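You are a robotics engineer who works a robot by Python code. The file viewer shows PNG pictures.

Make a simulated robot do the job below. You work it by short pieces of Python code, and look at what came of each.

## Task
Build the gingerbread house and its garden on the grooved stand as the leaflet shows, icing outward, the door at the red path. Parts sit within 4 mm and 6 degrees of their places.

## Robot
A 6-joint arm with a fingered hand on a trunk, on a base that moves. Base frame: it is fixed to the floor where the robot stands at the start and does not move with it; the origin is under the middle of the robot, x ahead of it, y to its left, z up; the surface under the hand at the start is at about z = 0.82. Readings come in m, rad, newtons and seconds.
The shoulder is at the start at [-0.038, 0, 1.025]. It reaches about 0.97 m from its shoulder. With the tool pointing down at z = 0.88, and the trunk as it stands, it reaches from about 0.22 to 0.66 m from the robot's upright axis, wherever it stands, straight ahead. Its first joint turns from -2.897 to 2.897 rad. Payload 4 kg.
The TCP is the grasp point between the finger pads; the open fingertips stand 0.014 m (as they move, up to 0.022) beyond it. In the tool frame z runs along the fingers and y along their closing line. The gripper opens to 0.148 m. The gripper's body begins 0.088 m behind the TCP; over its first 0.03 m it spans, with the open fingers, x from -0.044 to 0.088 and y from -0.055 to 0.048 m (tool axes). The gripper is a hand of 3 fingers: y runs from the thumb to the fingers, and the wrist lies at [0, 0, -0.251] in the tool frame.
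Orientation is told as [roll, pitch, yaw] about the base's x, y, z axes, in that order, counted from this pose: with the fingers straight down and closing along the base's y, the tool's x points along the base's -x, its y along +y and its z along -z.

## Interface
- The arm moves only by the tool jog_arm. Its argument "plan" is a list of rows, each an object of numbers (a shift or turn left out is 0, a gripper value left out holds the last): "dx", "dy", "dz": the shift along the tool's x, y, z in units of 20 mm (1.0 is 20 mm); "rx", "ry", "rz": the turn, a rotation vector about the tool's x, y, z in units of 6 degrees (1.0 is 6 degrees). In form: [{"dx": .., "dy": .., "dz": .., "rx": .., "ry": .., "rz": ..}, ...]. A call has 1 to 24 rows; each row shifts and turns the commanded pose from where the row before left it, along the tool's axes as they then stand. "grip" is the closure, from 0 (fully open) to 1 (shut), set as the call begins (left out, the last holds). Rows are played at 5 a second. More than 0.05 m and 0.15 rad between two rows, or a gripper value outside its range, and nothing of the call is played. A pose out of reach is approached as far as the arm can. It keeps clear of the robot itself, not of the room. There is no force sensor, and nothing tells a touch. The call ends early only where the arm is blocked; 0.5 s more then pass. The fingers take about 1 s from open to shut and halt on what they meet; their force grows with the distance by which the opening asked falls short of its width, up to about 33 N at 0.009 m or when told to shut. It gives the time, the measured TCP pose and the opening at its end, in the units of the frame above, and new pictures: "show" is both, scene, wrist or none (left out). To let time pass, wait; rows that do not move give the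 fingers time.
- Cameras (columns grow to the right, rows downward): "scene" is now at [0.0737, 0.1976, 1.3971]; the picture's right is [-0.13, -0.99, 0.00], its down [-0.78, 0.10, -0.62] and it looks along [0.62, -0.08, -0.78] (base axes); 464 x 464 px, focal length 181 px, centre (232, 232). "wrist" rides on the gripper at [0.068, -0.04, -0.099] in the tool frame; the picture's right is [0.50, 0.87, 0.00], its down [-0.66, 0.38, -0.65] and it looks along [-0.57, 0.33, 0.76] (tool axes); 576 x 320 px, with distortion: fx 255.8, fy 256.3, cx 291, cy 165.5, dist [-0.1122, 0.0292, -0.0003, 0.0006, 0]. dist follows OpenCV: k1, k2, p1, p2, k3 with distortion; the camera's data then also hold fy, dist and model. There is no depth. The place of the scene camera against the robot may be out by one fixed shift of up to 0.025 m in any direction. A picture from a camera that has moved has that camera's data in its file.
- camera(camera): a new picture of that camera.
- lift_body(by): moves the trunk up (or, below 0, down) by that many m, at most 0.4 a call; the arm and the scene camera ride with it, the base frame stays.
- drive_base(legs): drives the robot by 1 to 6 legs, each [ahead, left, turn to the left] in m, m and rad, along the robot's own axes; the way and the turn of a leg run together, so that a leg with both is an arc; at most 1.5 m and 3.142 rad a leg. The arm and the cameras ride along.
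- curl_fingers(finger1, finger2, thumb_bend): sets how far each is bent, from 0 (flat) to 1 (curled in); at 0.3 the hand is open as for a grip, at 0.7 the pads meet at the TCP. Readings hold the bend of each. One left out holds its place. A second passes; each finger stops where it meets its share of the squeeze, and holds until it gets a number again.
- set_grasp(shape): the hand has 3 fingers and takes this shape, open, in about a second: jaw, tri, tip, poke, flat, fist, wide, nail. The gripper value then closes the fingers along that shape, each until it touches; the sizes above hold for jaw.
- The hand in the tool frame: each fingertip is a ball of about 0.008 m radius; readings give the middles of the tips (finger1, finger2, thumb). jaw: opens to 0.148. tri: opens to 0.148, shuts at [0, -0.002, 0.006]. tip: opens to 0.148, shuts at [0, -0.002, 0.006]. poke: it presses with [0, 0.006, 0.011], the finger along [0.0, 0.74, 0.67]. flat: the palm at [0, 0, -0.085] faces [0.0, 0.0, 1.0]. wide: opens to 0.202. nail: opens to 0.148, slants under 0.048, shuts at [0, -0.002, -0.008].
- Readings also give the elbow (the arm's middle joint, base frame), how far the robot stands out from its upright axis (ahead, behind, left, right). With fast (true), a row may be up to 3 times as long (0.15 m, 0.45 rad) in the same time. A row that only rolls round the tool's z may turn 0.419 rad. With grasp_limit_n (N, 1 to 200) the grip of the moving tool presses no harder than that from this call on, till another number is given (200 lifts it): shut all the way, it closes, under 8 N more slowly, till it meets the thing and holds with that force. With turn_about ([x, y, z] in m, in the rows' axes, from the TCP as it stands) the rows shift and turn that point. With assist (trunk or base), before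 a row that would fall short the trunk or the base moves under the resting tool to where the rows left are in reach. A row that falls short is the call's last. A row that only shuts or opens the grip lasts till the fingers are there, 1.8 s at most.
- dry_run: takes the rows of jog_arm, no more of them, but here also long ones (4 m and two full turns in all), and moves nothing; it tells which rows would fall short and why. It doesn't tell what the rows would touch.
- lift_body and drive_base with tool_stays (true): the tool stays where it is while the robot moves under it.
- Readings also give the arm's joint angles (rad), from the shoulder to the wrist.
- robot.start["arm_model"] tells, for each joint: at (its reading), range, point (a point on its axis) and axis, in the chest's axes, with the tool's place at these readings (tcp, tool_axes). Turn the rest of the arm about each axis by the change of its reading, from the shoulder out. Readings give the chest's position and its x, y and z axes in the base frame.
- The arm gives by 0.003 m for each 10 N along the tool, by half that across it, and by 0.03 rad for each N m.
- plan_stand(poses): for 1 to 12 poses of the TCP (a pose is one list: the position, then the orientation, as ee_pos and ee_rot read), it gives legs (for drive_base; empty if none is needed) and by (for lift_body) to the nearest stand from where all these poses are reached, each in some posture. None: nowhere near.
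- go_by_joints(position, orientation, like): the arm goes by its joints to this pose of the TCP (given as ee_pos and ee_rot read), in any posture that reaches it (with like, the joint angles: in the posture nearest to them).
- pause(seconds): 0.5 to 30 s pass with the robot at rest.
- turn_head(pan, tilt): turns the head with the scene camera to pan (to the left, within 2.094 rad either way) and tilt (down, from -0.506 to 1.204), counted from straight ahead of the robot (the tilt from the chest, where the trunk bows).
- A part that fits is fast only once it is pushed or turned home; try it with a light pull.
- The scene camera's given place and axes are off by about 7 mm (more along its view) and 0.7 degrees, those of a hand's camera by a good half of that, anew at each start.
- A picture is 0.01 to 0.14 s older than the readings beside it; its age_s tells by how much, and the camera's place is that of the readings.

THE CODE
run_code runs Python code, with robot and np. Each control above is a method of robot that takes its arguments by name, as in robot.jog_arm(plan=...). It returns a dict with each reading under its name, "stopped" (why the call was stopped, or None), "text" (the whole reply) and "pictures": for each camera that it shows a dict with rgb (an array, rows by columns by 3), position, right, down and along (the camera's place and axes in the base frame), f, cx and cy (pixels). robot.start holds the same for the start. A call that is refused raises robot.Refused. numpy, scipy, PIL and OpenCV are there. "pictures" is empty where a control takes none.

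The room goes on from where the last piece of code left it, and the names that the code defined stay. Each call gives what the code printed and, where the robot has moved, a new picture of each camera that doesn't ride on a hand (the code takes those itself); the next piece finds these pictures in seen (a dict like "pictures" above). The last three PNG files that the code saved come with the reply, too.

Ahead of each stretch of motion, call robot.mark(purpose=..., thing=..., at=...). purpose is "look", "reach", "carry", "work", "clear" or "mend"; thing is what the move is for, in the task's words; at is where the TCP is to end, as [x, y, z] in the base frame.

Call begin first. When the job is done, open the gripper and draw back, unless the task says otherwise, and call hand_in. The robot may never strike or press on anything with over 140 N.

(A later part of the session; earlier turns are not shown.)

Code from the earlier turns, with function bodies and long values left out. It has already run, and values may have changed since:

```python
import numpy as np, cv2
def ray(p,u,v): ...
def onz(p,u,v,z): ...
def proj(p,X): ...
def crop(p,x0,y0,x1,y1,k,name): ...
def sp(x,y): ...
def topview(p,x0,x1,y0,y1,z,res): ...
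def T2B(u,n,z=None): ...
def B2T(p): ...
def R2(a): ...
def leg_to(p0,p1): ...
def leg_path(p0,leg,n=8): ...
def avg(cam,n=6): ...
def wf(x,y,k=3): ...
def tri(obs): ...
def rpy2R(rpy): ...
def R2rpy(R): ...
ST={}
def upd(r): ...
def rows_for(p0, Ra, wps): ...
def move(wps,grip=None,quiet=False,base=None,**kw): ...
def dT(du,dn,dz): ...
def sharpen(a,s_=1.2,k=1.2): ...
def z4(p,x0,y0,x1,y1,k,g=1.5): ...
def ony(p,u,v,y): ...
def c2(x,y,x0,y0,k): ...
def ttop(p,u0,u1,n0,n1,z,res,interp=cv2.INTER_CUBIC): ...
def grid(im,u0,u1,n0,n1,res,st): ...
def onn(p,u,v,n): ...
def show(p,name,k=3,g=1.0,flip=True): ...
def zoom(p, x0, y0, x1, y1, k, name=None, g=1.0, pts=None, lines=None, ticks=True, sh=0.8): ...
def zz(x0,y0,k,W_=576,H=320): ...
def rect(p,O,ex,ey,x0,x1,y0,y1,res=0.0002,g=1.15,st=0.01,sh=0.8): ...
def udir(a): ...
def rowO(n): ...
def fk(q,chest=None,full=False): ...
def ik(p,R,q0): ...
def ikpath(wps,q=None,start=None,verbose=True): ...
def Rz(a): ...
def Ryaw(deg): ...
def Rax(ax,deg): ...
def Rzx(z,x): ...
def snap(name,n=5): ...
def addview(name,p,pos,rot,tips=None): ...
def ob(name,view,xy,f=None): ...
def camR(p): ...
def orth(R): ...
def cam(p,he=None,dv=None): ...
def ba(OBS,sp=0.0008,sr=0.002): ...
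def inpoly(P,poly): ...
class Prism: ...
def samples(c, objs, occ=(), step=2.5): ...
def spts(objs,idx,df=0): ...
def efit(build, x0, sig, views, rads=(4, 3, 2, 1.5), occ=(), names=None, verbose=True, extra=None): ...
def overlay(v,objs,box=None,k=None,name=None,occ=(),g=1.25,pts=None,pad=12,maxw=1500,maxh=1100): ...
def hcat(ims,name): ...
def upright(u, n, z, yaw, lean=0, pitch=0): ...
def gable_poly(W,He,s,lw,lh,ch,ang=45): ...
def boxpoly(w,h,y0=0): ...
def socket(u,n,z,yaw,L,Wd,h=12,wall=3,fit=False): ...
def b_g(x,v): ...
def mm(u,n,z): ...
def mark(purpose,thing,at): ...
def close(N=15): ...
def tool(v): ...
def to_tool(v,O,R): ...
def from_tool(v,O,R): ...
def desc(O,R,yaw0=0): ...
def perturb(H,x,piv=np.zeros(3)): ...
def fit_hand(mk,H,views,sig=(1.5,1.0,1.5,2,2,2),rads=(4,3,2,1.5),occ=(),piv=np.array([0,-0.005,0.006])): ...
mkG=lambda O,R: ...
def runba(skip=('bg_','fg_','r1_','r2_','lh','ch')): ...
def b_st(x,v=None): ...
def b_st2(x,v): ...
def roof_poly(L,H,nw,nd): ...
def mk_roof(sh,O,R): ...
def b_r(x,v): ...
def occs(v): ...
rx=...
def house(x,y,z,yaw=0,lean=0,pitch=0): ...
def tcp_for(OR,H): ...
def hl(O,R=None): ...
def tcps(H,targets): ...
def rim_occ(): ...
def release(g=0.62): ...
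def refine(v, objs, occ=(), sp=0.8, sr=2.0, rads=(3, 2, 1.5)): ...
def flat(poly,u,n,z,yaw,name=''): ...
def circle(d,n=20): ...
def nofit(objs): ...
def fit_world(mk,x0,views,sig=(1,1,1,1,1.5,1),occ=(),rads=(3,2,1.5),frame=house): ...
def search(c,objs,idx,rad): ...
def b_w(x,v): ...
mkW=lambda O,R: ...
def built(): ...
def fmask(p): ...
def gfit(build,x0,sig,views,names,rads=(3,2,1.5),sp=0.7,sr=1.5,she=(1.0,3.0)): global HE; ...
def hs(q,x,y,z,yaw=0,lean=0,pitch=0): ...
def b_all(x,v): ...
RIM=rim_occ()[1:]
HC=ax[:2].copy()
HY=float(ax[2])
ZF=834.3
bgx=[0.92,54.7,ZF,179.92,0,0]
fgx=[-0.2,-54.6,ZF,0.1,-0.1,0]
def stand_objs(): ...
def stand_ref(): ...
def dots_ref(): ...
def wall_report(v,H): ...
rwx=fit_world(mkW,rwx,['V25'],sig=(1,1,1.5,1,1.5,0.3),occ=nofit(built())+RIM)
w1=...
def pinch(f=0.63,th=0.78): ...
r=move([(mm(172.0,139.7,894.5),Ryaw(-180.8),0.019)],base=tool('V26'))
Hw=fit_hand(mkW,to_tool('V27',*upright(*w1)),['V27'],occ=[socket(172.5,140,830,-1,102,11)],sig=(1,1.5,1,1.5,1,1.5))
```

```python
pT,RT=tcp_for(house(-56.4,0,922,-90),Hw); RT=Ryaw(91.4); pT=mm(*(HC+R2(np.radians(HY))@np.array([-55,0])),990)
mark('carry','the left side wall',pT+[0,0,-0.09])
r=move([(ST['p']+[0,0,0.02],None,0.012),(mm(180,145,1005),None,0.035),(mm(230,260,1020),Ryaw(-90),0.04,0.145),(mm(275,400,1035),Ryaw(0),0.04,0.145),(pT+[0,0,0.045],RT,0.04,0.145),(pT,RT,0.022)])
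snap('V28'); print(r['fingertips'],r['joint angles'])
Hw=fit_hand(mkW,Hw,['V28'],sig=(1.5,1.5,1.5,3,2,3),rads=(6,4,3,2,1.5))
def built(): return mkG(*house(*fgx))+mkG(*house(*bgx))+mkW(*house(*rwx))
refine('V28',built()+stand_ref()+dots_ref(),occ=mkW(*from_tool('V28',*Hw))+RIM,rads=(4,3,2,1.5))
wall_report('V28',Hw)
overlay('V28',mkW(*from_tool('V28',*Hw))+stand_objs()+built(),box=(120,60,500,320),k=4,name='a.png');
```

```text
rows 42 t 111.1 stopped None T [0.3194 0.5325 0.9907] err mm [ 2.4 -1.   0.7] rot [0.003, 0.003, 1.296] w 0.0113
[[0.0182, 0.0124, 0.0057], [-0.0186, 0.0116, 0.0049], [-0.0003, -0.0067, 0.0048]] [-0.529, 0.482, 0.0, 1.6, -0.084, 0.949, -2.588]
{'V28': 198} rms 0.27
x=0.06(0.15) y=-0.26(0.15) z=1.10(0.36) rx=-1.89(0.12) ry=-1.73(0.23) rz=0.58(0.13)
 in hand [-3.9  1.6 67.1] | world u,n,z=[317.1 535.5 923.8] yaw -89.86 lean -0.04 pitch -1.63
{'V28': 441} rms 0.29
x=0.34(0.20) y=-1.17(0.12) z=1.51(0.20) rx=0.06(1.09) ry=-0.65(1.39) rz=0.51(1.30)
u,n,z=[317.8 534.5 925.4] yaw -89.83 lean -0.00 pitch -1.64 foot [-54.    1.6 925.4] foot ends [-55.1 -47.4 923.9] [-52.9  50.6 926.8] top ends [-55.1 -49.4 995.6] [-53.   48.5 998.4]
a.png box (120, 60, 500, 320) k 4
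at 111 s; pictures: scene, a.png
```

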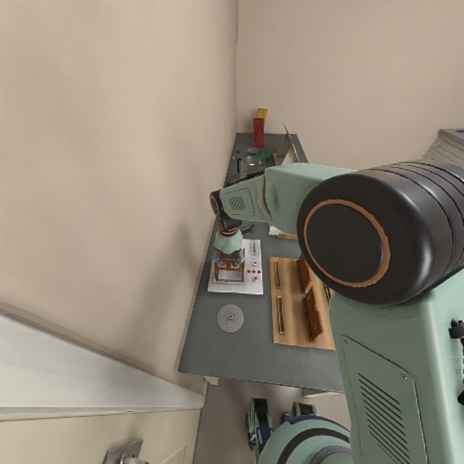

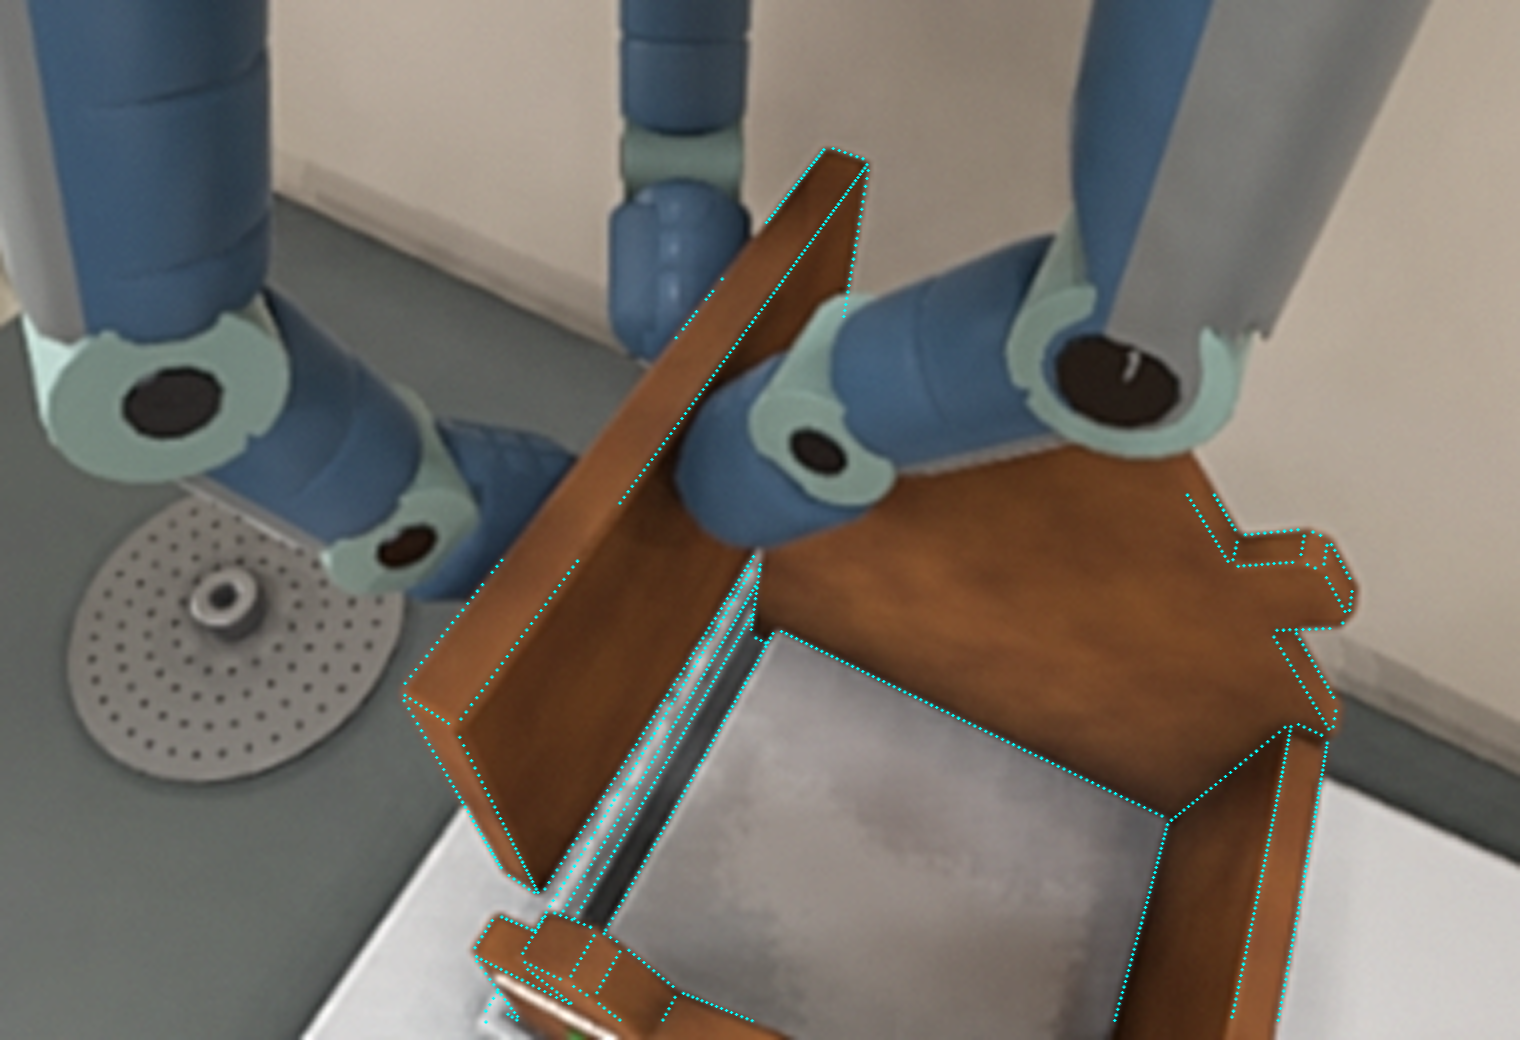

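```python
r=move(tcps(Hw,[(house(-56.3,0,919,-90),0.004,0.02),(house(-56.3,0,905,-90),0.008,0.03),(house(-56.3,0,853,-90),0.013,0.03)]),base=tool('V28'))
snap('V29'); print(r['fingertips']); Hw=fit_hand(mkW,Hw,['V29'],sig=(1,1,0.7,1,0.6,2),rads=(4,3,2,1.5),occ=nofit(built()))
refine('V29',built()+stand_ref(),occ=mkW(*from_tool('V29',*Hw))+RIM,rads=(3,2,1.5))
wall_report('V29',Hw)
overlay('V29',mkW(*from_tool('V29',*Hw))+stand_objs()+built(),box=(200,80,500,320),k=4,name='a.png');
```

```text
rows 8 t 113.1 stopped None T [0.317  0.5326 0.9185] err mm [ 0.1  1.8 -1.6] rot [0.001, 0.029, 1.322] w 0.0111
[[0.0182, 0.0109, 0.0062], [-0.0186, 0.0116, 0.0049], [-0.0003, -0.0067, 0.0048]]
{'V29': 158} rms 0.35
x=0.23(0.27) y=-1.05(0.20) z=0.06(0.48) rx=0.65(0.19) ry=-0.10(0.45) rz=-0.85(0.22)
 in hand [-3.7 -0.1 67.2] | world u,n,z=[317.6 533.9 851.3] yaw -87.47 lean 0.76 pitch -0.04
{'V29': 725} rms 0.29
x=-0.33(0.11) y=-0.57(0.05) z=1.77(0.16) rx=-0.53(0.59) ry=0.83(1.17) rz=2.57(1.09)
u,n,z=[317.4 533.2 853. ] yaw -87.32 lean 0.73 pitch -0.00 foot [-5.44e+01  3.00e-01  8.53e+02] foot ends [-53.3 -48.7 853. ] [-55.5  49.3 853. ] top ends [-54.2 -48.7 924.7] [-56.4  49.3 924.7]
a.png box (200, 80, 500, 320) k 4
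at 113 s; pictures: scene, a.png
```

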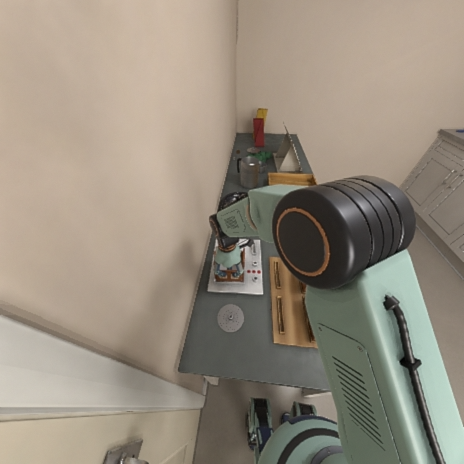

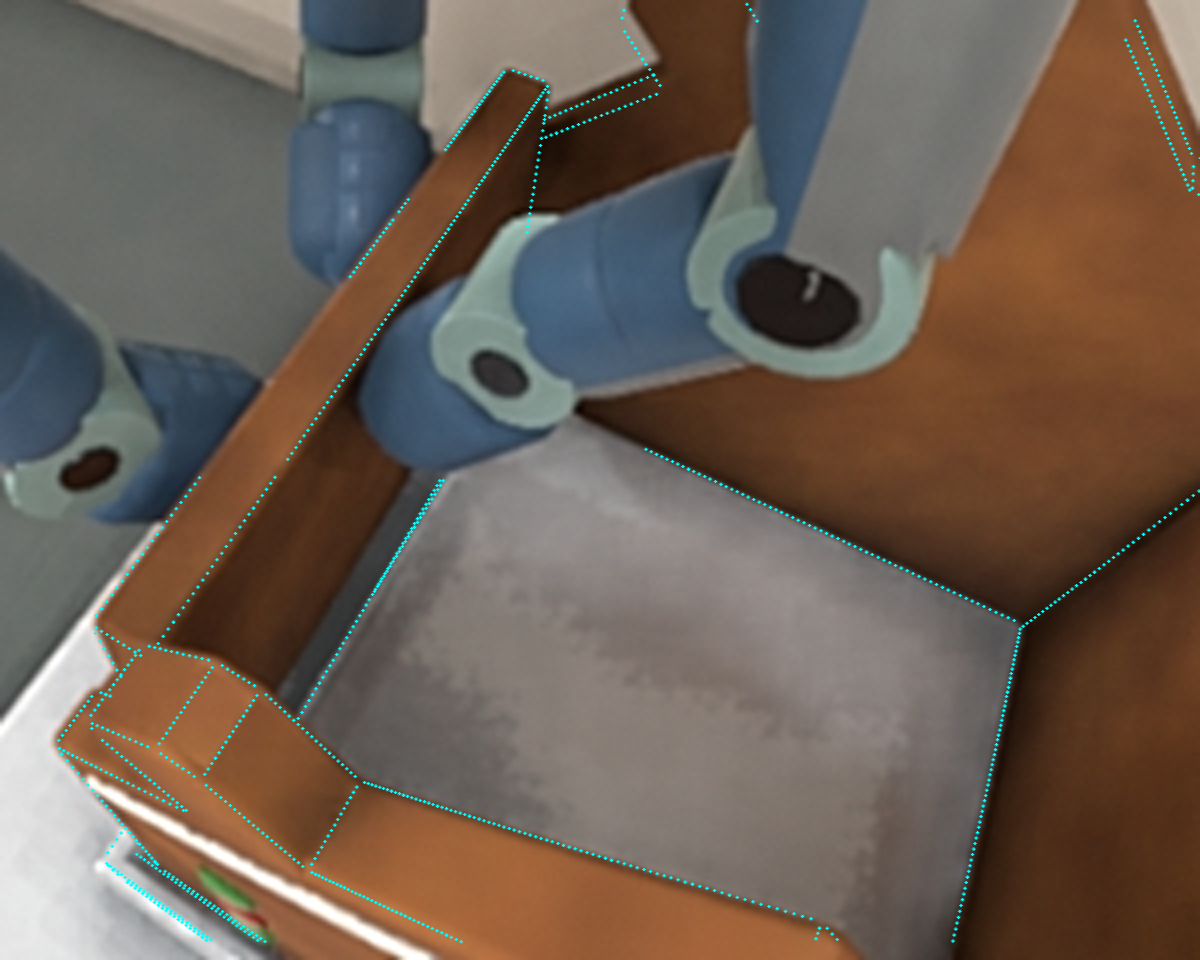

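```python
def feat(c):
    rgb=cv2.GaussianBlur(c['rgb'].astype('f4'),(0,0),0.5); S=rgb.sum(2)+45
    return np.stack([np.log(S)*FW[0],(rgb[...,0]-rgb[...,1])/S*FW[1],(rgb[...,0]+rgb[...,1]-2*rgb[...,2])/S*FW[2]],-1).astype('f4')
FW=[70,400,250]
def search(c,objs,idx,rad):
    P=spts(objs,idx); uv=proj(c,P); tg=proj(c,spts(objs,idx,0.01))-uv; tg/=np.linalg.norm(tg,axis=1)[:,None]+1e-12; nr=np.stack([-tg[:,1],tg[:,0]],1)
    ss=np.arange(-rad-1,rad+1.01,0.25); rgb=c['rgb'].astype('f4')
    lin=np.stack([rgb.mean(2)*1.73*0.8,(rgb[...,0]-rgb[...,1])*0.707*2,(rgb[...,0]+rgb[...,1]-2*rgb[...,2])*0.408*2],-1).astype('f4'); G=[]
    for im in (feat(c),lin):
        prof=0
        for o in (-1,0,1):
            Q=uv[:,None]+nr[:,None]*ss[None,:,None]+tg[:,None]*o
            prof=prof+cv2.remap(im,Q[...,0].astype('f4'),Q[...,1].astype('f4'),cv2.INTER_CUBIC,borderMode=cv2.BORDER_REPLICATE)/3
        G.append(np.linalg.norm(prof[:,4:]-prof[:,:-4],axis=2))
    gf,g=G; s2=ss[2:-2]
    pk=(g[:,1:-1]>g[:,:-2])&(g[:,1:-1]>=g[:,2:]); sc=np.where(pk,gf[:,1:-1]*np.exp(-0.5*(s2[1:-1]/(0.9*rad))**2),0)
    j=sc.argmax(1)+1; i=np.arange(len(j)); a,b,d=g[i,j-1],g[i,j],g[i,j+1]
    off=s2[j]+0.25*0.5*(a-d)/np.minimum(a-2*b+d,-1e-6); w_=np.clip((gf[i,j]-2)/14,0,1)*(sc.max(1)>0)
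    return uv+nr*off[:,None],nr,w_
PV=np.array([0,0.002,0.006])
Hw=fit_hand(mkW,perturb(Hw,[0,0.8,0,-2.7,0,0.8],PV),['V29'],sig=(1,1,0.7,1.5,0.6,2),rads=(4,3,2,1.5),occ=nofit(built()))
refine('V29',built()+stand_ref(),occ=mkW(*from_tool('V29',*Hw))+RIM,rads=(3,2,1.5))
wall_report('V29',Hw)
overlay('V29',mkW(*from_tool('V29',*Hw))+stand_objs()+built(),box=(200,80,400,320),k=5,name='a.png');
```

```text
{'V29': 162} rms 0.35
x=-0.34(0.26) y=-0.13(0.19) z=0.09(0.47) rx=-1.50(0.13) ry=0.14(0.46) rz=-1.06(0.21)
 in hand [-3.7  5.1 67.1] | world u,n,z=[312.2 533.  853.1] yaw -87.19 lean -3.48 pitch 0.16
{'V29': 776} rms 0.29
x=-0.39(0.09) y=-0.60(0.05) z=1.83(0.10) rx=0.07(0.60) ry=0.88(1.01) rz=2.34(0.99)
u,n,z=[312.2 533.  853.2] yaw -87.20 lean -3.49 pitch 0.13 foot [-5.960e+01  2.000e-01  8.532e+02] foot ends [-58.4 -48.7 853.3] [-60.8  49.2 853.1] top ends [-54.1 -48.5 924.9] [-56.4  49.5 924.7]
a.png box (200, 80, 400, 320) k 5
at 113 s; pictures: a.png
```

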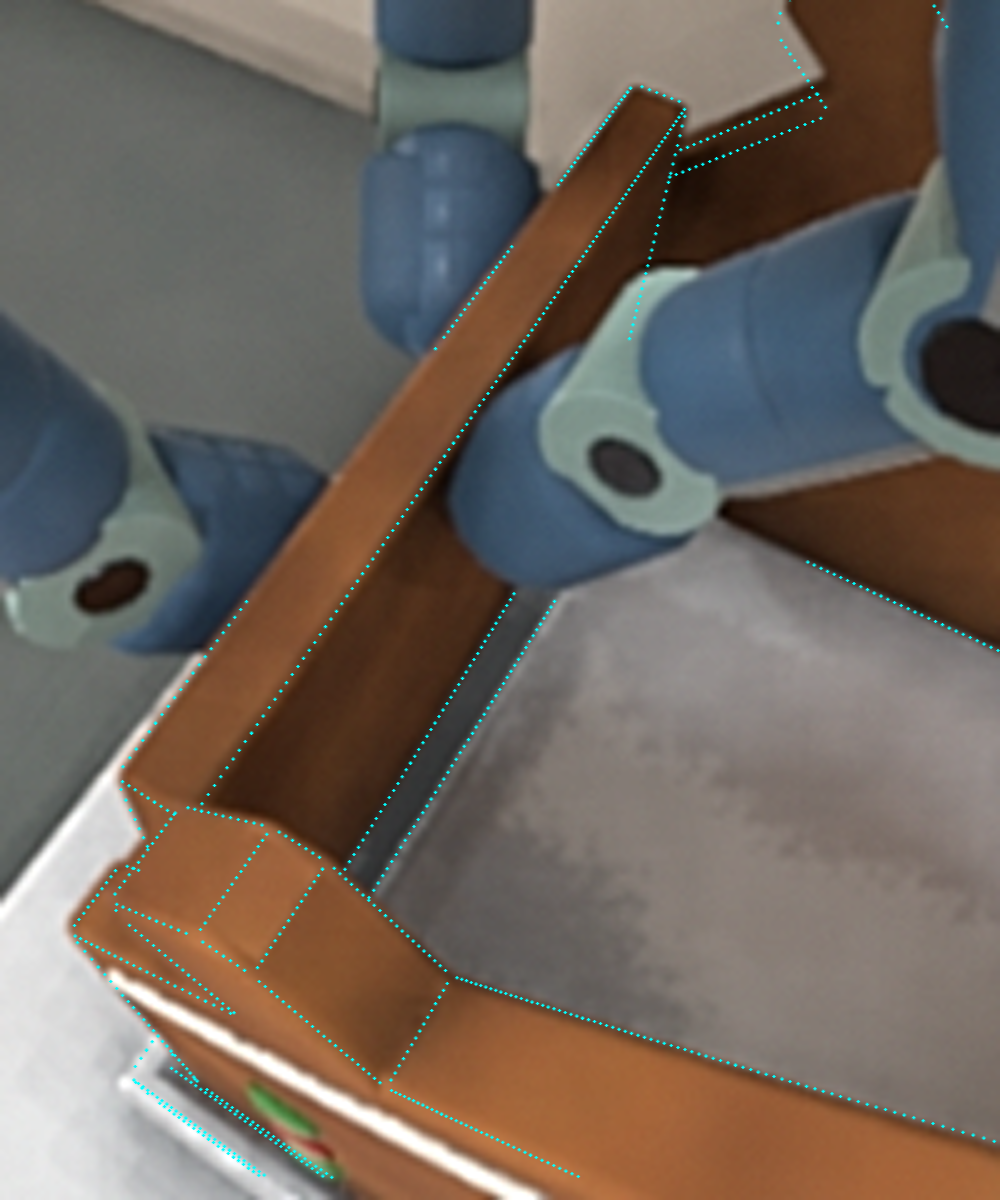

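```python
def others(v,H): return nofit(mkW(*from_tool(v,*H)))
for v in ('V29',):
    refine(v,mkG(*house(*fgx))+stand_ref(),occ=others(v,Hw)+RIM+nofit(mkG(*house(*bgx))+mkW(*house(*rwx))),rads=(2,1.5))
    for l0 in (0,2):
        g=fit_world(mkG,[0.9,54.7,ZF,179.9,l0,0],[v],sig=(0.3,0.7,0.2,0.4,3,0.1),occ=others(v,Hw)+RIM+nofit(mkG(*house(*fgx))+mkW(*house(*rwx))),rads=(5,3,2,1.5))
wall_report('V29',Hw)
overlay('V29',mkW(*from_tool('V29',*Hw))+mkG(*house(*g))+mkG(*house(*fgx))+mkW(*house(*rwx))+RIM,box=(200,0,576,320),k=4,name='a.png');
S5=avg('scene',4); crop(S5,195,225,275,305,12,'b.png')
```

```text
{'V29': 429} rms 0.28
x=-0.61(0.09) y=-0.48(0.06) z=1.37(0.16) rx=0.29(0.62) ry=-1.73(1.04) rz=2.56(1.12)
{'V29': 196} rms 0.39
x=1.34(0.15) y=55.45(0.61) z=834.76(0.16) yaw=179.45(0.28) lean=1.82(0.37) pitch=0.05(0.08)
{'V29': 196} rms 0.39
x=1.33(0.15) y=55.41(0.61) z=834.76(0.16) yaw=179.43(0.28) lean=1.85(0.37) pitch=0.05(0.08)
u,n,z=[312.1 533.1 852.7] yaw -87.19 lean -3.35 pitch 0.08 foot [-5.970e+01  4.000e-01  8.527e+02] foot ends [-58.5 -48.6 852.8] [-60.9  49.3 852.7] top ends [-54.3 -48.4 924.4] [-56.7  49.5 924.3]
a.png box (200, 0, 576, 320) k 4
at 113 s; pictures: a.png, b.png
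```

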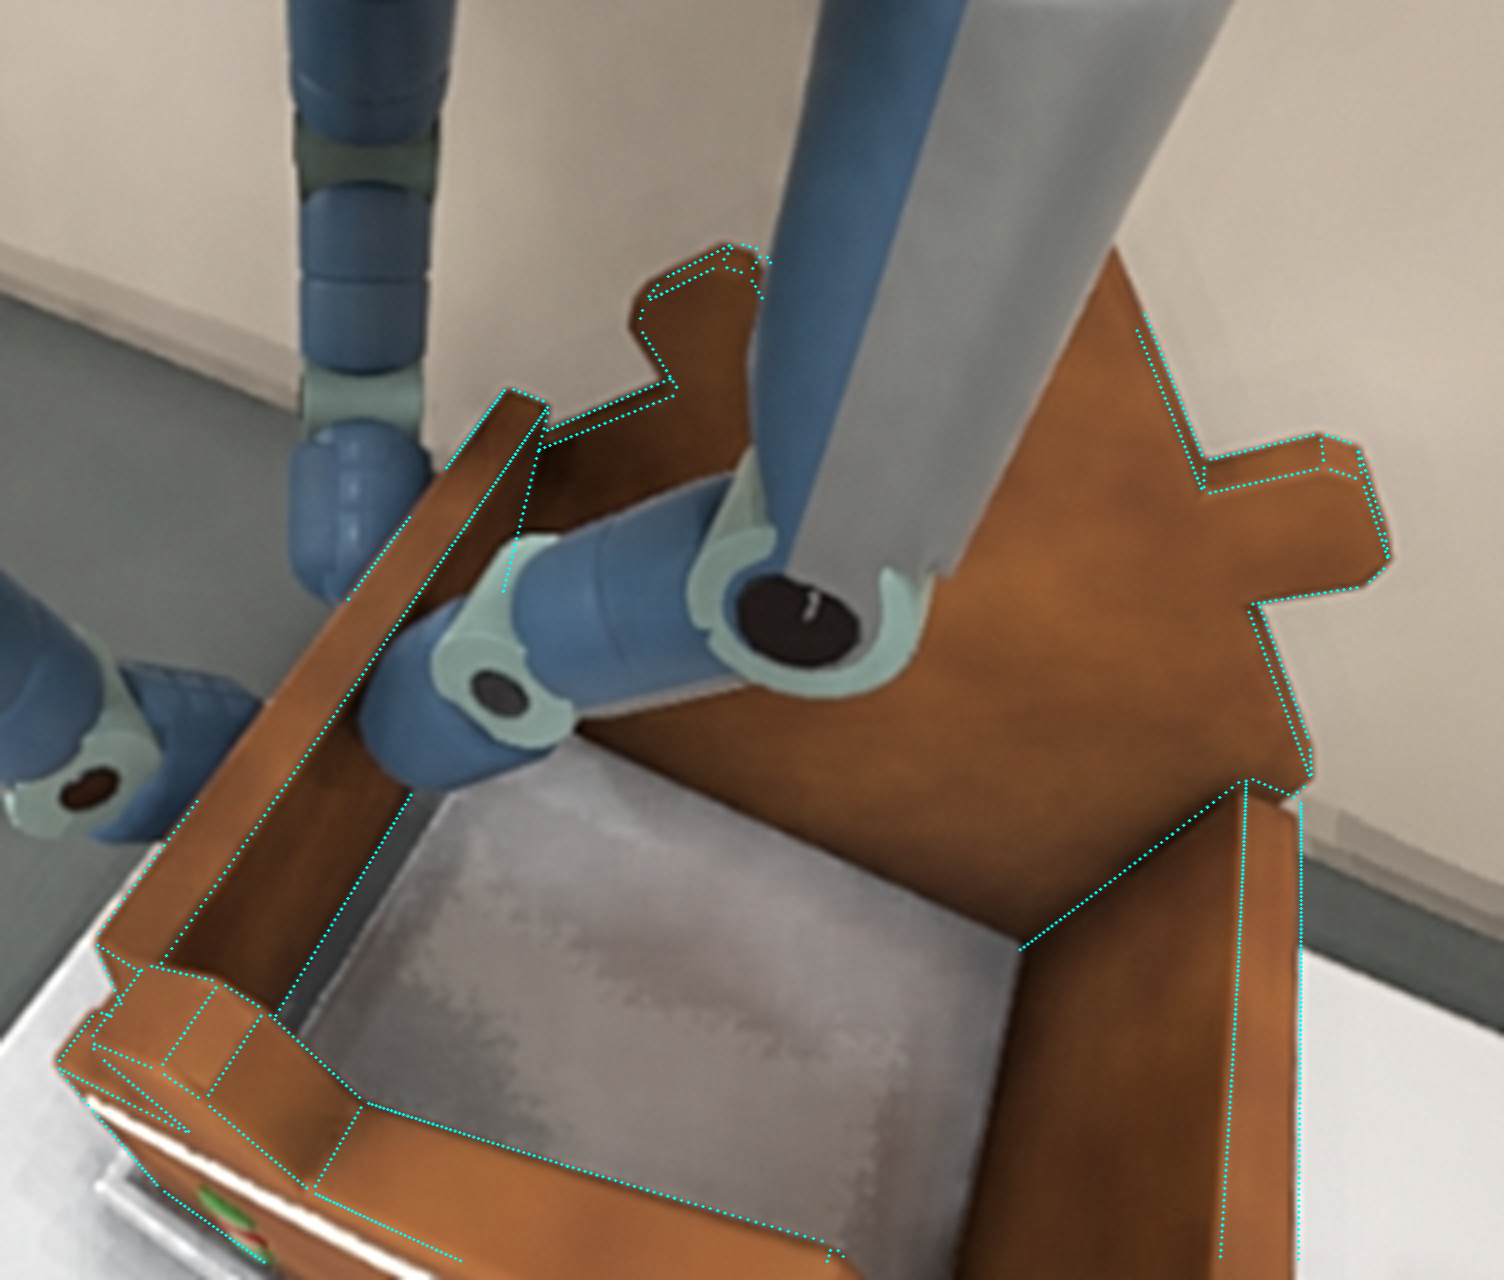

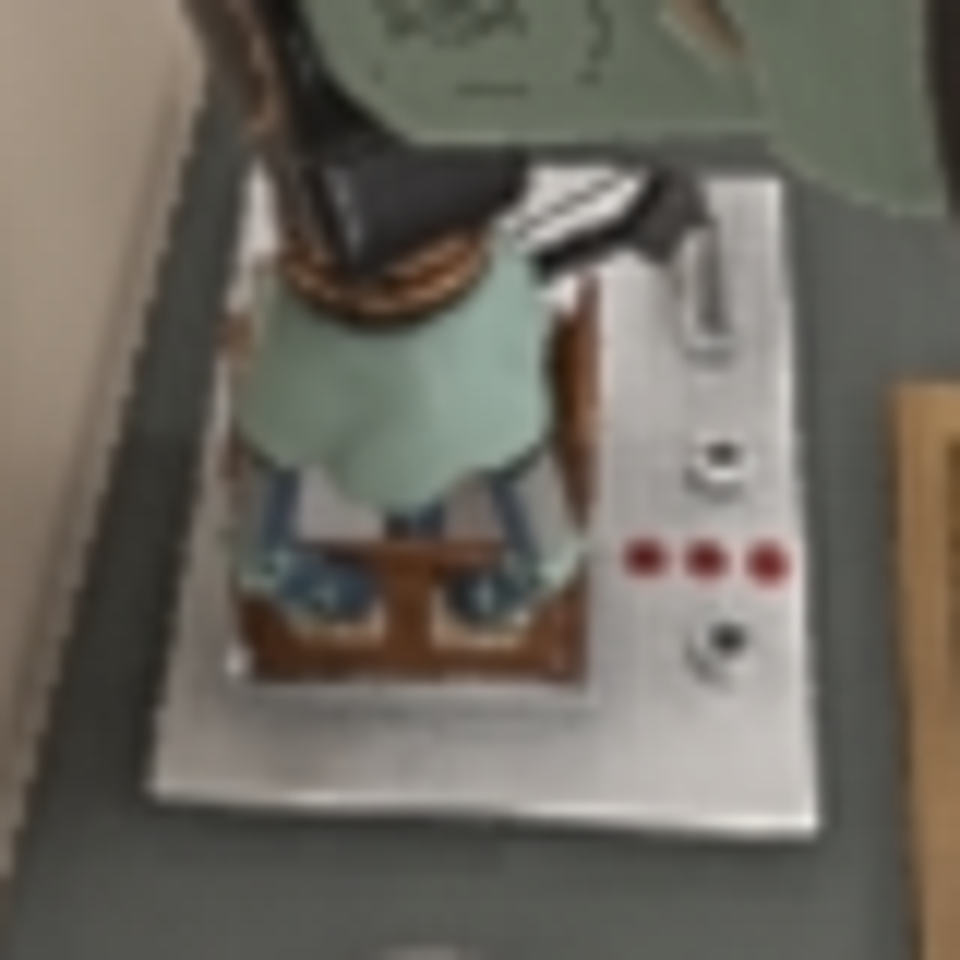

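```python
Hw28=perturb((np.array([-3.9,1.6,67.1])/1000,Hw[1]),[0,0,0,0,0,0]); 
Hw28=(Hw28[0],perturb(Hw,[0,0,0,3.5,0,1.1],PV)[1])
Hw28=fit_hand(mkW,Hw28,['V28'])
H21=to_tool('V21',*upright(428.5,535.2,919.7,91.45,-0.32,0.17))
def b_ww(x,v):
    P=boxpoly(x[0],x[1]); t=x[2]/1000; mk=lambda O,R:[Prism(P,t,O,R)]
    if v in('V20','V21'): return mk(*from_tool(v,*perturb(H21,x[3:9],np.array([0,0,0.03]))))
    if v=='V28': return mk(*from_tool(v,*perturb(Hw28,x[9:15],np.array([0,0,0.03]))))
    o=[]
    if v in('V18','V2','V1','W5','V3'): o+=mk(*upright(x[15],x[16],830,x[17]))+nofit([socket(296,138.3,830,-0.8,102,11)])
    if v in('V18','V26','V2','V1','W5','V3'): o+=mk(*upright(x[18],x[19],830,x[20]))+nofit([socket(172.5,140,830,-0.8,102,11)])
    return o+nofit(b_r(rx,0))
ww=efit(b_ww,[97,71,7]+[0]*12+[296,138.3,-1,172.5,140,-0.8],[2,2,.3]+[2,2,2,2,2,2]*2+[2,2,1]*2,['V20','V21','V28','V18','V26','V2','V1','W5'],rads=(3,2,1.5),names='L H t'.split()+'x y z rx ry rz'.split()*2+'u n yaw'.split()*2)
def b_w3(x,v): return [Prism(boxpoly(x[0],x[1]),0.007,*house(x[2],x[3],ZF,90+x[4],x[5]))]+nofit(mkG(*house(*fgx))+mkG(*house(*(g if v=='V29' else bgx))))+RIM
w3=efit(b_w3,[97,70.5,55.8,0,0,0],[2,2,1,1.5,1,1],['V25','V28','V29'],rads=(4,3,2,1.5),names='L H x y yaw lean'.split())
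hcat([overlay('V21',b_ww(ww,'V21'),k=4),overlay('V28',b_ww(ww,'V28'),k=4),overlay('V25',b_w3(w3,'V25'),k=6)],'a.png')
```

```text
{'V28': 194} rms 0.30
x=0.19(0.15) y=0.08(0.14) z=0.04(0.33) rx=0.11(0.12) ry=-0.21(0.22) rz=0.08(0.13)
 in hand [-3.9  1.6 67.1] | world u,n,z=[317.8 534.5 925.3] yaw -89.90 lean 0.06 pitch -1.81
{'V20': 227, 'V21': 227, 'V28': 197, 'V18': 283, 'V26': 199, 'V2': 172, 'V1': 122, 'W5': 133} rms 0.37
L=97.36(0.22) H=72.68(0.14) t=7.13(0.06) x=0.25(0.18) y=0.12(0.15) z=0.73(0.59) rx=-0.23(0.09) ry=-0.14(0.16) rz=0.02(0.07) x=0.26(0.20) y=-0.04(0.14) z=0.55(0.41) rx=-0.35(0.13) ry=0.02(0.23) rz=-0.04(0.13) u=295.81(0.13) n=139.47(0.07) yaw=-0.70(0.10) u=172.21(0.21) n=140.14(0.06) yaw=-0.83(0.10)
{'V25': 113, 'V28': 83, 'V29': 148} rms 0.35
L=97.49(0.77) H=71.54(0.18) x=56.76(0.56) y=-0.60(0.38) yaw=-0.33(0.11) lean=-0.23(0.46)
at 113 s; pictures: a.png
```

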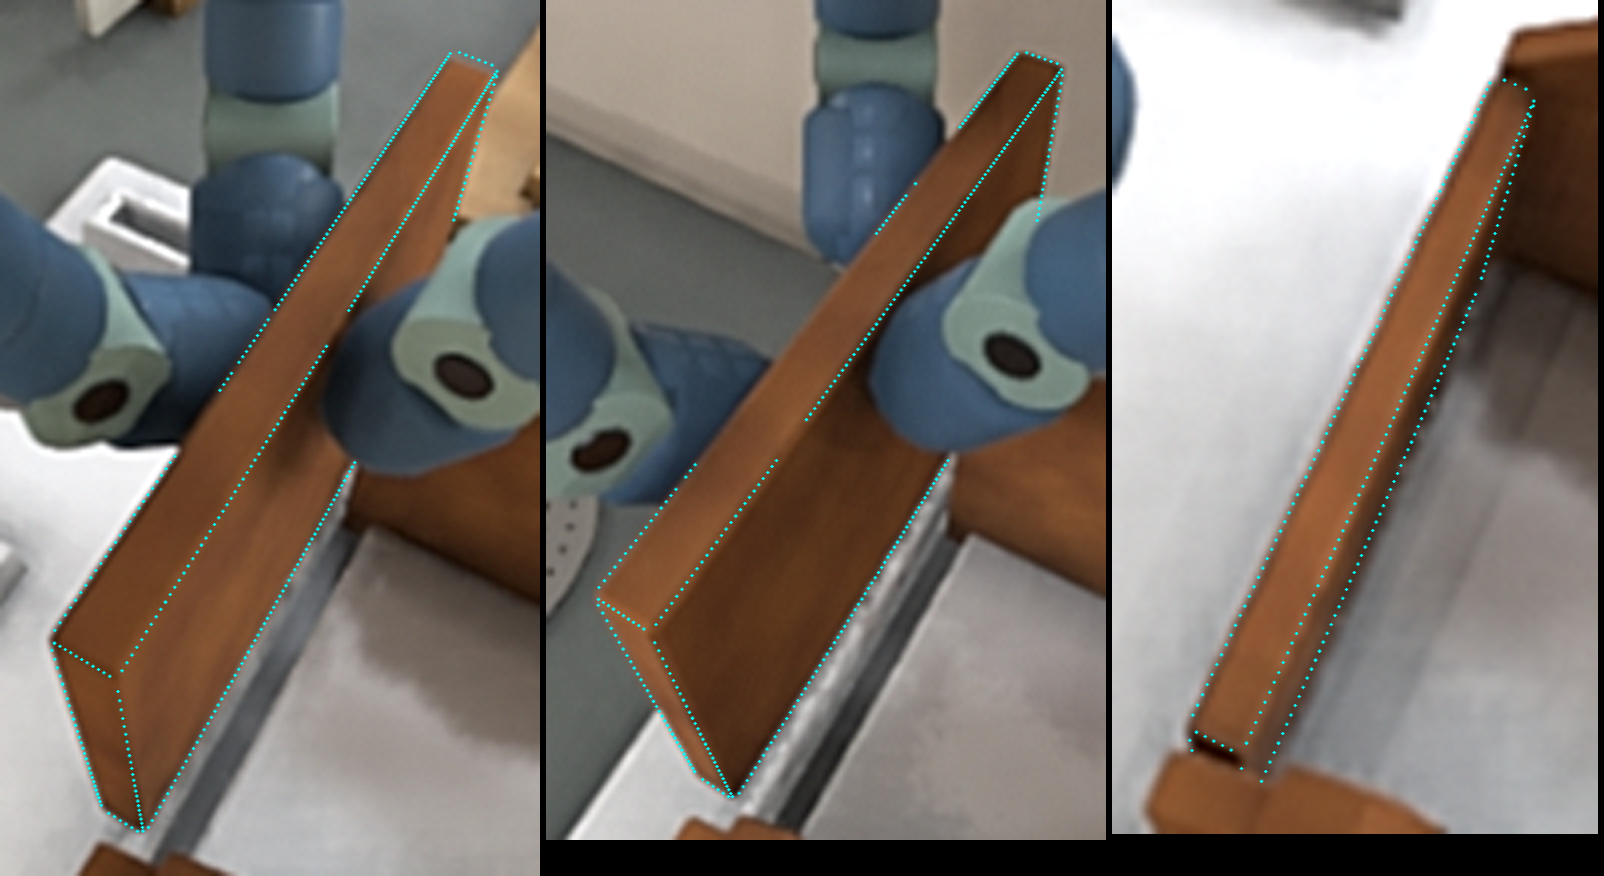

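```python
WP=boxpoly(97.5,72.1)
r=move(tcps(Hw,[(house(-56.4,-0.9,852.5,-90),0.008,0.025)]),base=tool('V29'))
snap('V30'); print(r['fingertips']); Hw=fit_hand(mkW,Hw,['V30'],sig=(1,1,0.7,2,0.6,2),rads=(5,4,3,2,1.5),occ=nofit(built()))
refine('V30',mkG(*house(*fgx))+stand_ref(),occ=others('V30',Hw)+RIM+nofit(mkG(*house(*bgx))+mkW(*house(*rwx))),rads=(3,2,1.5))
g=fit_world(mkG,[0.9,54.7,ZF,179.9,1,0],['V30'],sig=(0.3,0.7,0.2,0.4,3,0.1),occ=others('V30',Hw)+RIM+nofit(mkG(*house(*fgx))+mkW(*house(*rwx))),rads=(5,3,2,1.5))
wall_report('V30',Hw)
overlay('V30',mkW(*from_tool('V30',*Hw))+mkG(*house(*g))+mkG(*house(*fgx))+mkW(*house(*rwx))+stand_objs(),box=(200,0,576,320),k=4,name='a.png');
```

```text
rows 3 t 114.1 stopped None T [0.3167 0.531  0.9167] err mm [ 0.5  0.8 -3.1] rot [-0.058, 0.026, 1.297] w 0.0111
[[0.0182, 0.0109, 0.0062], [-0.0186, 0.0116, 0.0049], [-0.0003, -0.0067, 0.0048]]
{'V30': 162} rms 0.36
x=0.28(0.22) y=-0.15(0.19) z=-0.16(0.46) rx=0.07(0.16) ry=-0.03(0.45) rz=-0.04(0.22)
 in hand [-3.4  4.9 66.9] | world u,n,z=[315.5 531.8 850.3] yaw -88.55 lean -0.07 pitch -0.15
{'V30': 395} rms 0.31
x=-0.01(0.09) y=-0.13(0.06) z=1.71(0.18) rx=-0.51(0.65) ry=-3.12(1.06) rz=2.94(1.23)
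{'V30': 183} rms 0.37
x=1.30(0.15) y=55.02(0.63) z=834.68(0.16) yaw=179.50(0.29) lean=0.31(0.40) pitch=0.03(0.08)
u,n,z=[315.7 531.7 852. ] yaw -88.38 lean 0.11 pitch -0.17 foot [-56.1  -1.1 852. ] foot ends [-55.9 -50.1 851.9] [-56.3  47.9 852.2] top ends [-56.1 -50.3 923.6] [-56.4  47.7 923.9]
a.png box (200, 0, 576, 320) k 4
at 114 s; pictures: scene, a.png
```

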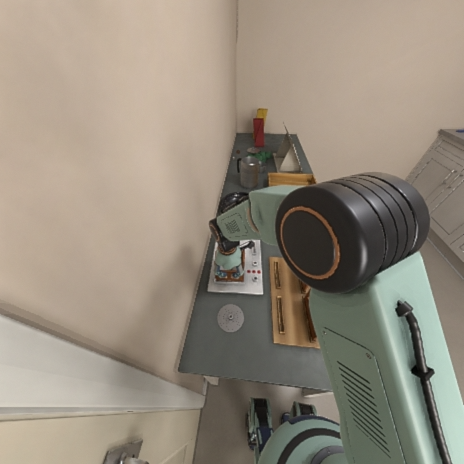

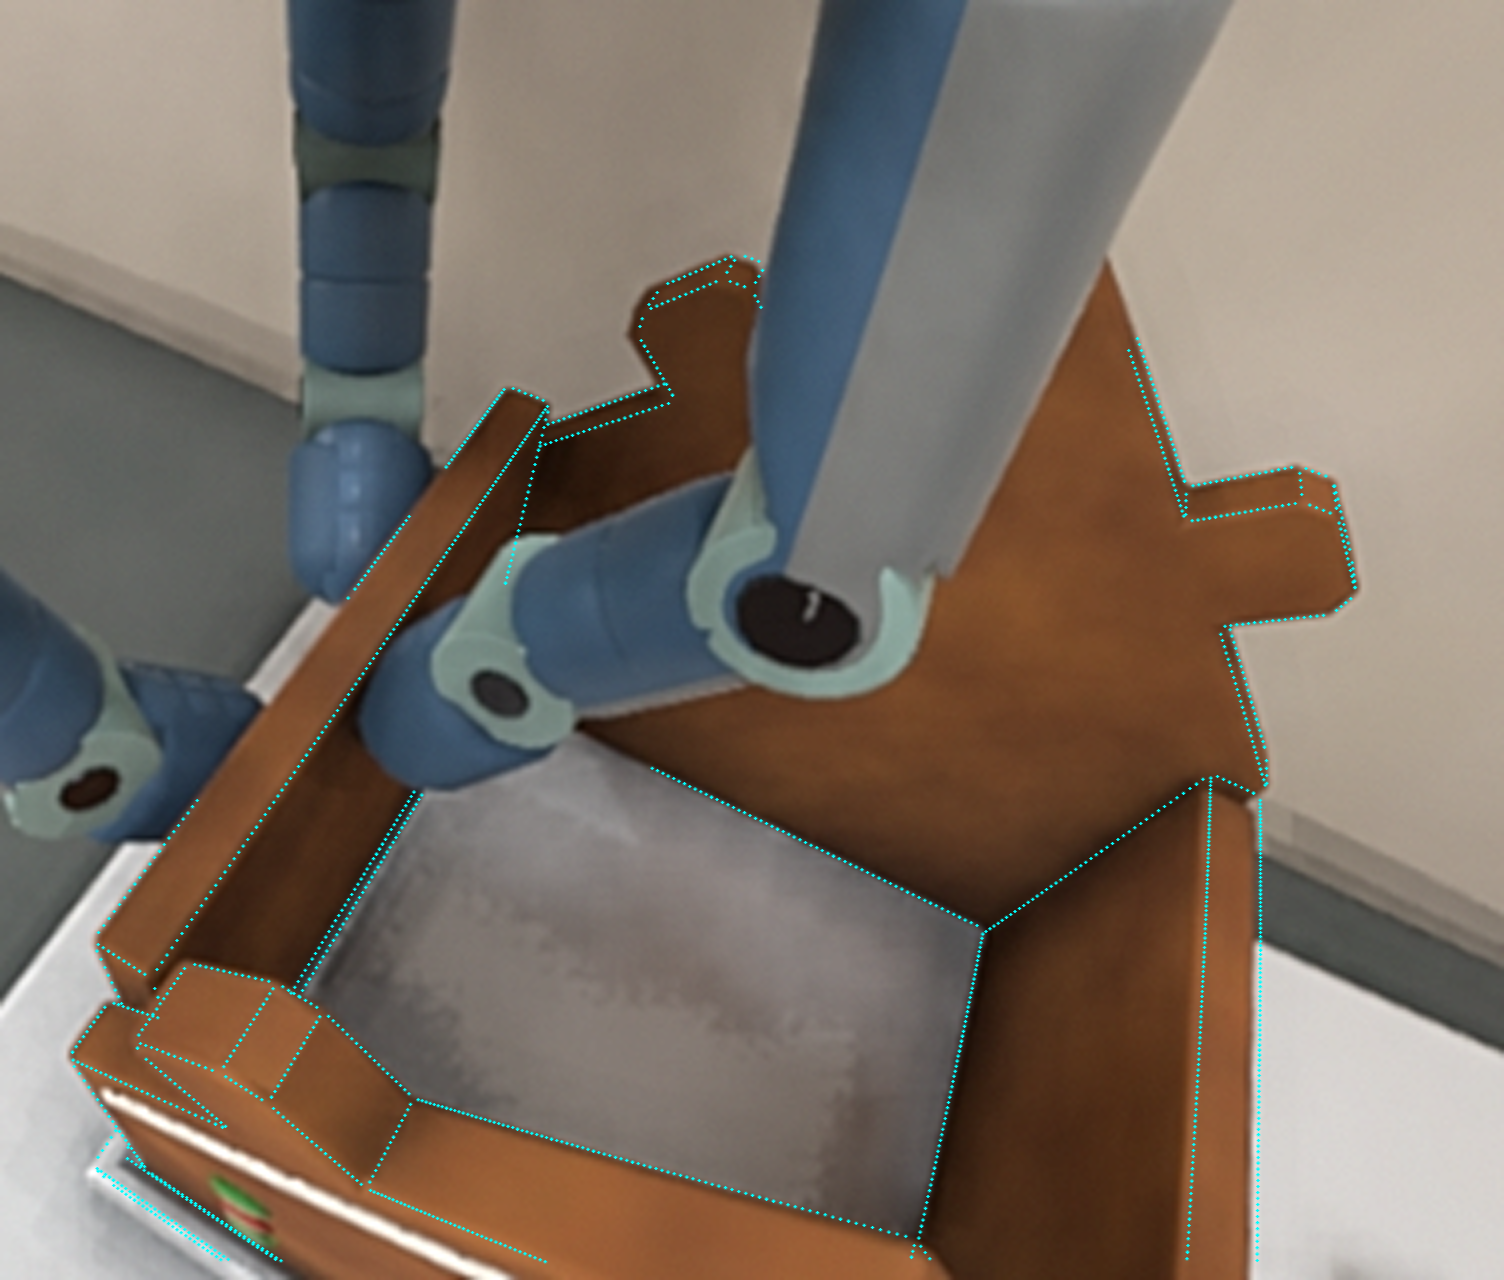

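```python
r=move(tcps(Hw,[(house(-56.4,-1.1,847,-90),0.008,0.025),(house(-56.4,-1.1,833,-90),0.007,0.025)]),base=tool('V30'))
snap('V31'); print(r['fingertips']); Hw=fit_hand(mkW,Hw,['V31'],sig=(1,1,1,2,0.6,2),rads=(4,3,2,1.5),occ=nofit(built())+RIM)
rwx=[56.8,-0.6,ZF,89.7,-0.2,0]
refine('V31',mkG(*house(*fgx))+stand_ref(),occ=others('V31',Hw)+RIM+nofit(mkG(*house(*bgx))+mkW(*house(*rwx))),rads=(3,2,1.5))
g=fit_world(mkG,[0.9,54.7,ZF,179.9,0,0],['V31'],sig=(0.3,0.7,0.2,0.4,3,0.1),occ=others('V31',Hw)+RIM+nofit(mkG(*house(*fgx))+mkW(*house(*rwx))),rads=(5,3,2,1.5))
wall_report('V31',Hw)
overlay('V31',mkW(*from_tool('V31',*Hw))+mkG(*house(*g))+mkG(*house(*fgx))+mkW(*house(*rwx))+stand_objs(),box=(200,0,576,320),k=3,name='a.png');
```

```text
rows 3 t 115.0 stopped None T [0.3159 0.5324 0.8993] err mm [ 0.2  2.3 -0.9] rot [-0.06, 0.034, 1.288] w 0.0111
[[0.0182, 0.0109, 0.0062], [-0.0186, 0.0116, 0.0049], [-0.0003, -0.0067, 0.0048]]
{'V31': 124} rms 0.31
x=0.33(0.34) y=0.13(0.32) z=-0.39(0.63) rx=-0.50(1.08) ry=-0.20(0.49) rz=-0.27(0.24)
 in hand [-3.3  5.5 66.4] | world u,n,z=[314.6 533.4 833. ] yaw -88.76 lean -0.40 pitch 0.08
{'V31': 451} rms 0.36
x=0.31(0.10) y=-0.03(0.09) z=0.22(0.26) rx=-5.69(1.11) ry=0.34(1.64) rz=-4.11(1.20)
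{'V31': 220} rms 0.38
x=1.50(0.11) y=54.31(0.61) z=834.33(0.09) yaw=180.06(0.21) lean=0.36(0.35) pitch=0.11(0.06)
u,n,z=[315.  533.1 833.2] yaw -89.00 lean -0.33 pitch 0.40 foot [-5.680e+01  3.000e-01  8.332e+02] foot ends [-57.1 -48.7 833.6] [-56.4  49.3 832.9] top ends [-56.7 -48.2 905.3] [-56.   49.8 904.6]
a.png box (200, 0, 576, 320) k 3
at 115 s; pictures: scene, a.png
```

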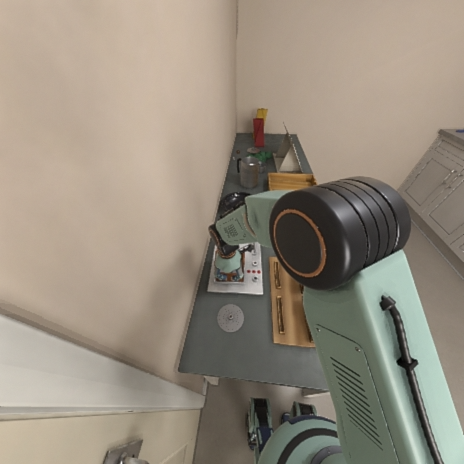

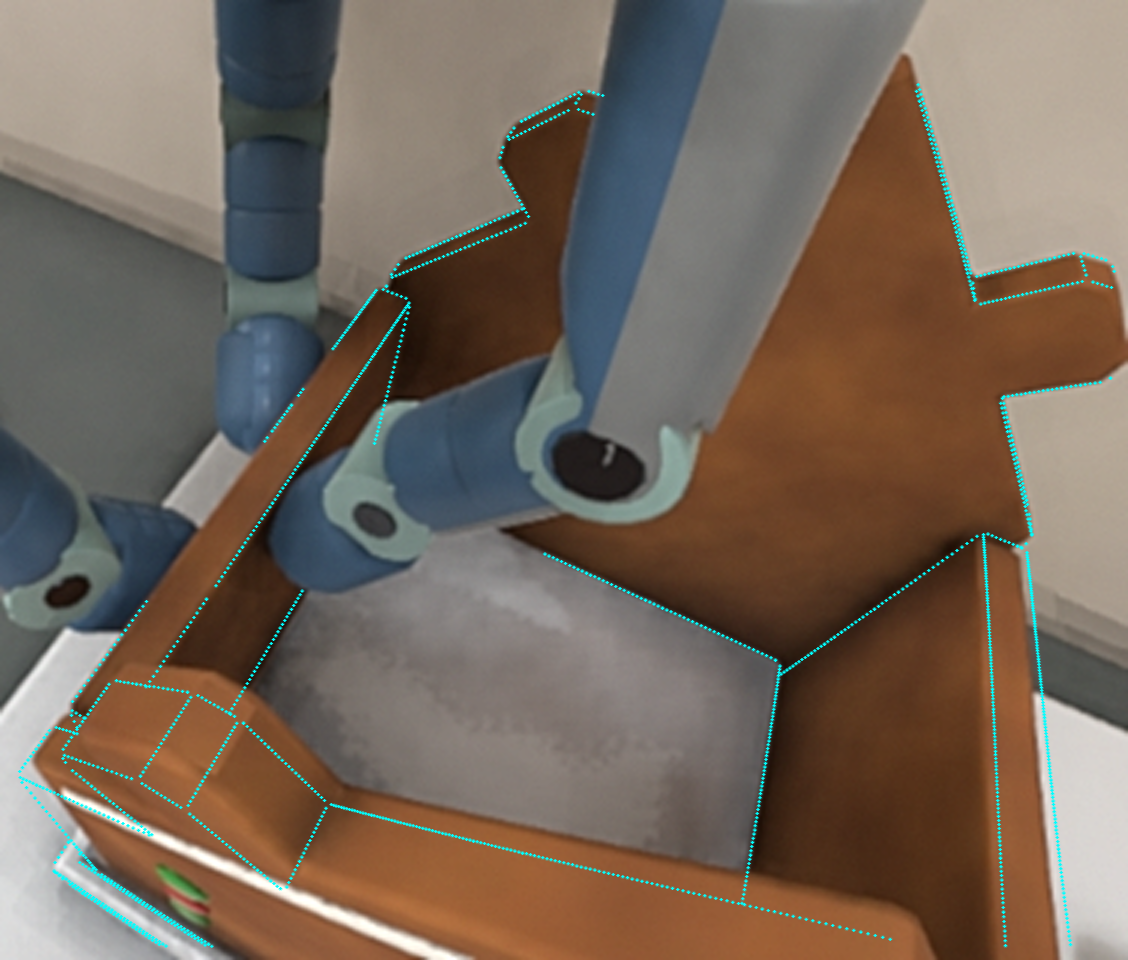

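```python
mark('clear','the left side wall',ST['p']+[0,0,0.11])
release(0.64)
r=move([(ST['p']+[0,0,0.03],None,0.015),(ST['p']+[0,0,0.115],None,0.03)])
snap('V32')
lwx=[-56.4,0,ZF,-90,0,0]
def built(): return mkG(*house(*fgx))+mkG(*house(*bgx))+mkW(*house(*rwx))+mkW(*house(*lwx))
refine('V32',built()+stand_ref()+dots_ref(),occ=RIM,rads=(5,4,3,2,1.5))
def b_4(x,v): return mkG(*house(x[0],x[1],ZF,x[2],x[3]))+mkG(*house(x[4],x[5],ZF,180+x[6],x[7]))+mkW(*house(x[8],x[9],ZF,90+x[10],x[11]))+mkW(*house(x[12],x[13],ZF,-90+x[14],x[15]))+RIM
x4=efit(b_4,[-0.2,-54.6,0,0,0.9,54.7,0,0,56.8,-0.6,-0.3,0,-56.4,0,0,0],[0.7,0.7,0.5,1]*4,['V32'],rads=(3,2,1.5),names='x y yaw lean'.split()*4)
overlay('V32',b_4(x4,0)+stand_ref(),box=(170,110,500,320),k=5,name='a.png');
```

```text
open w 0.0211 None
rows 5 t 117.4 stopped None T [0.3169 0.5305 1.0146] err mm [ 1.7 -0.5 -0.3] rot [-0.061, 0.034, 1.287] w 0.0547
{'V32': 400} rms 0.43
x=0.05(0.23) y=-0.73(0.19) z=3.24(0.25) rx=-1.54(1.70) ry=-3.78(1.51) rz=-0.82(1.42)
{'V32': 366} rms 0.28
x=-0.47(0.29) y=-54.57(0.51) yaw=-0.07(0.34) lean=-0.07(0.24) x=1.09(0.26) y=54.90(0.61) yaw=-0.22(0.29) lean=-0.02(0.37) x=56.69(0.59) y=-0.62(0.66) yaw=-0.43(0.32) lean=-0.36(0.48) x=-56.79(0.17) y=-0.09(0.62) yaw=-0.20(0.15) lean=-0.67(0.15)
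a.png box (170, 110, 500, 320) k 5
at 117 s; pictures: scene, a.png
```

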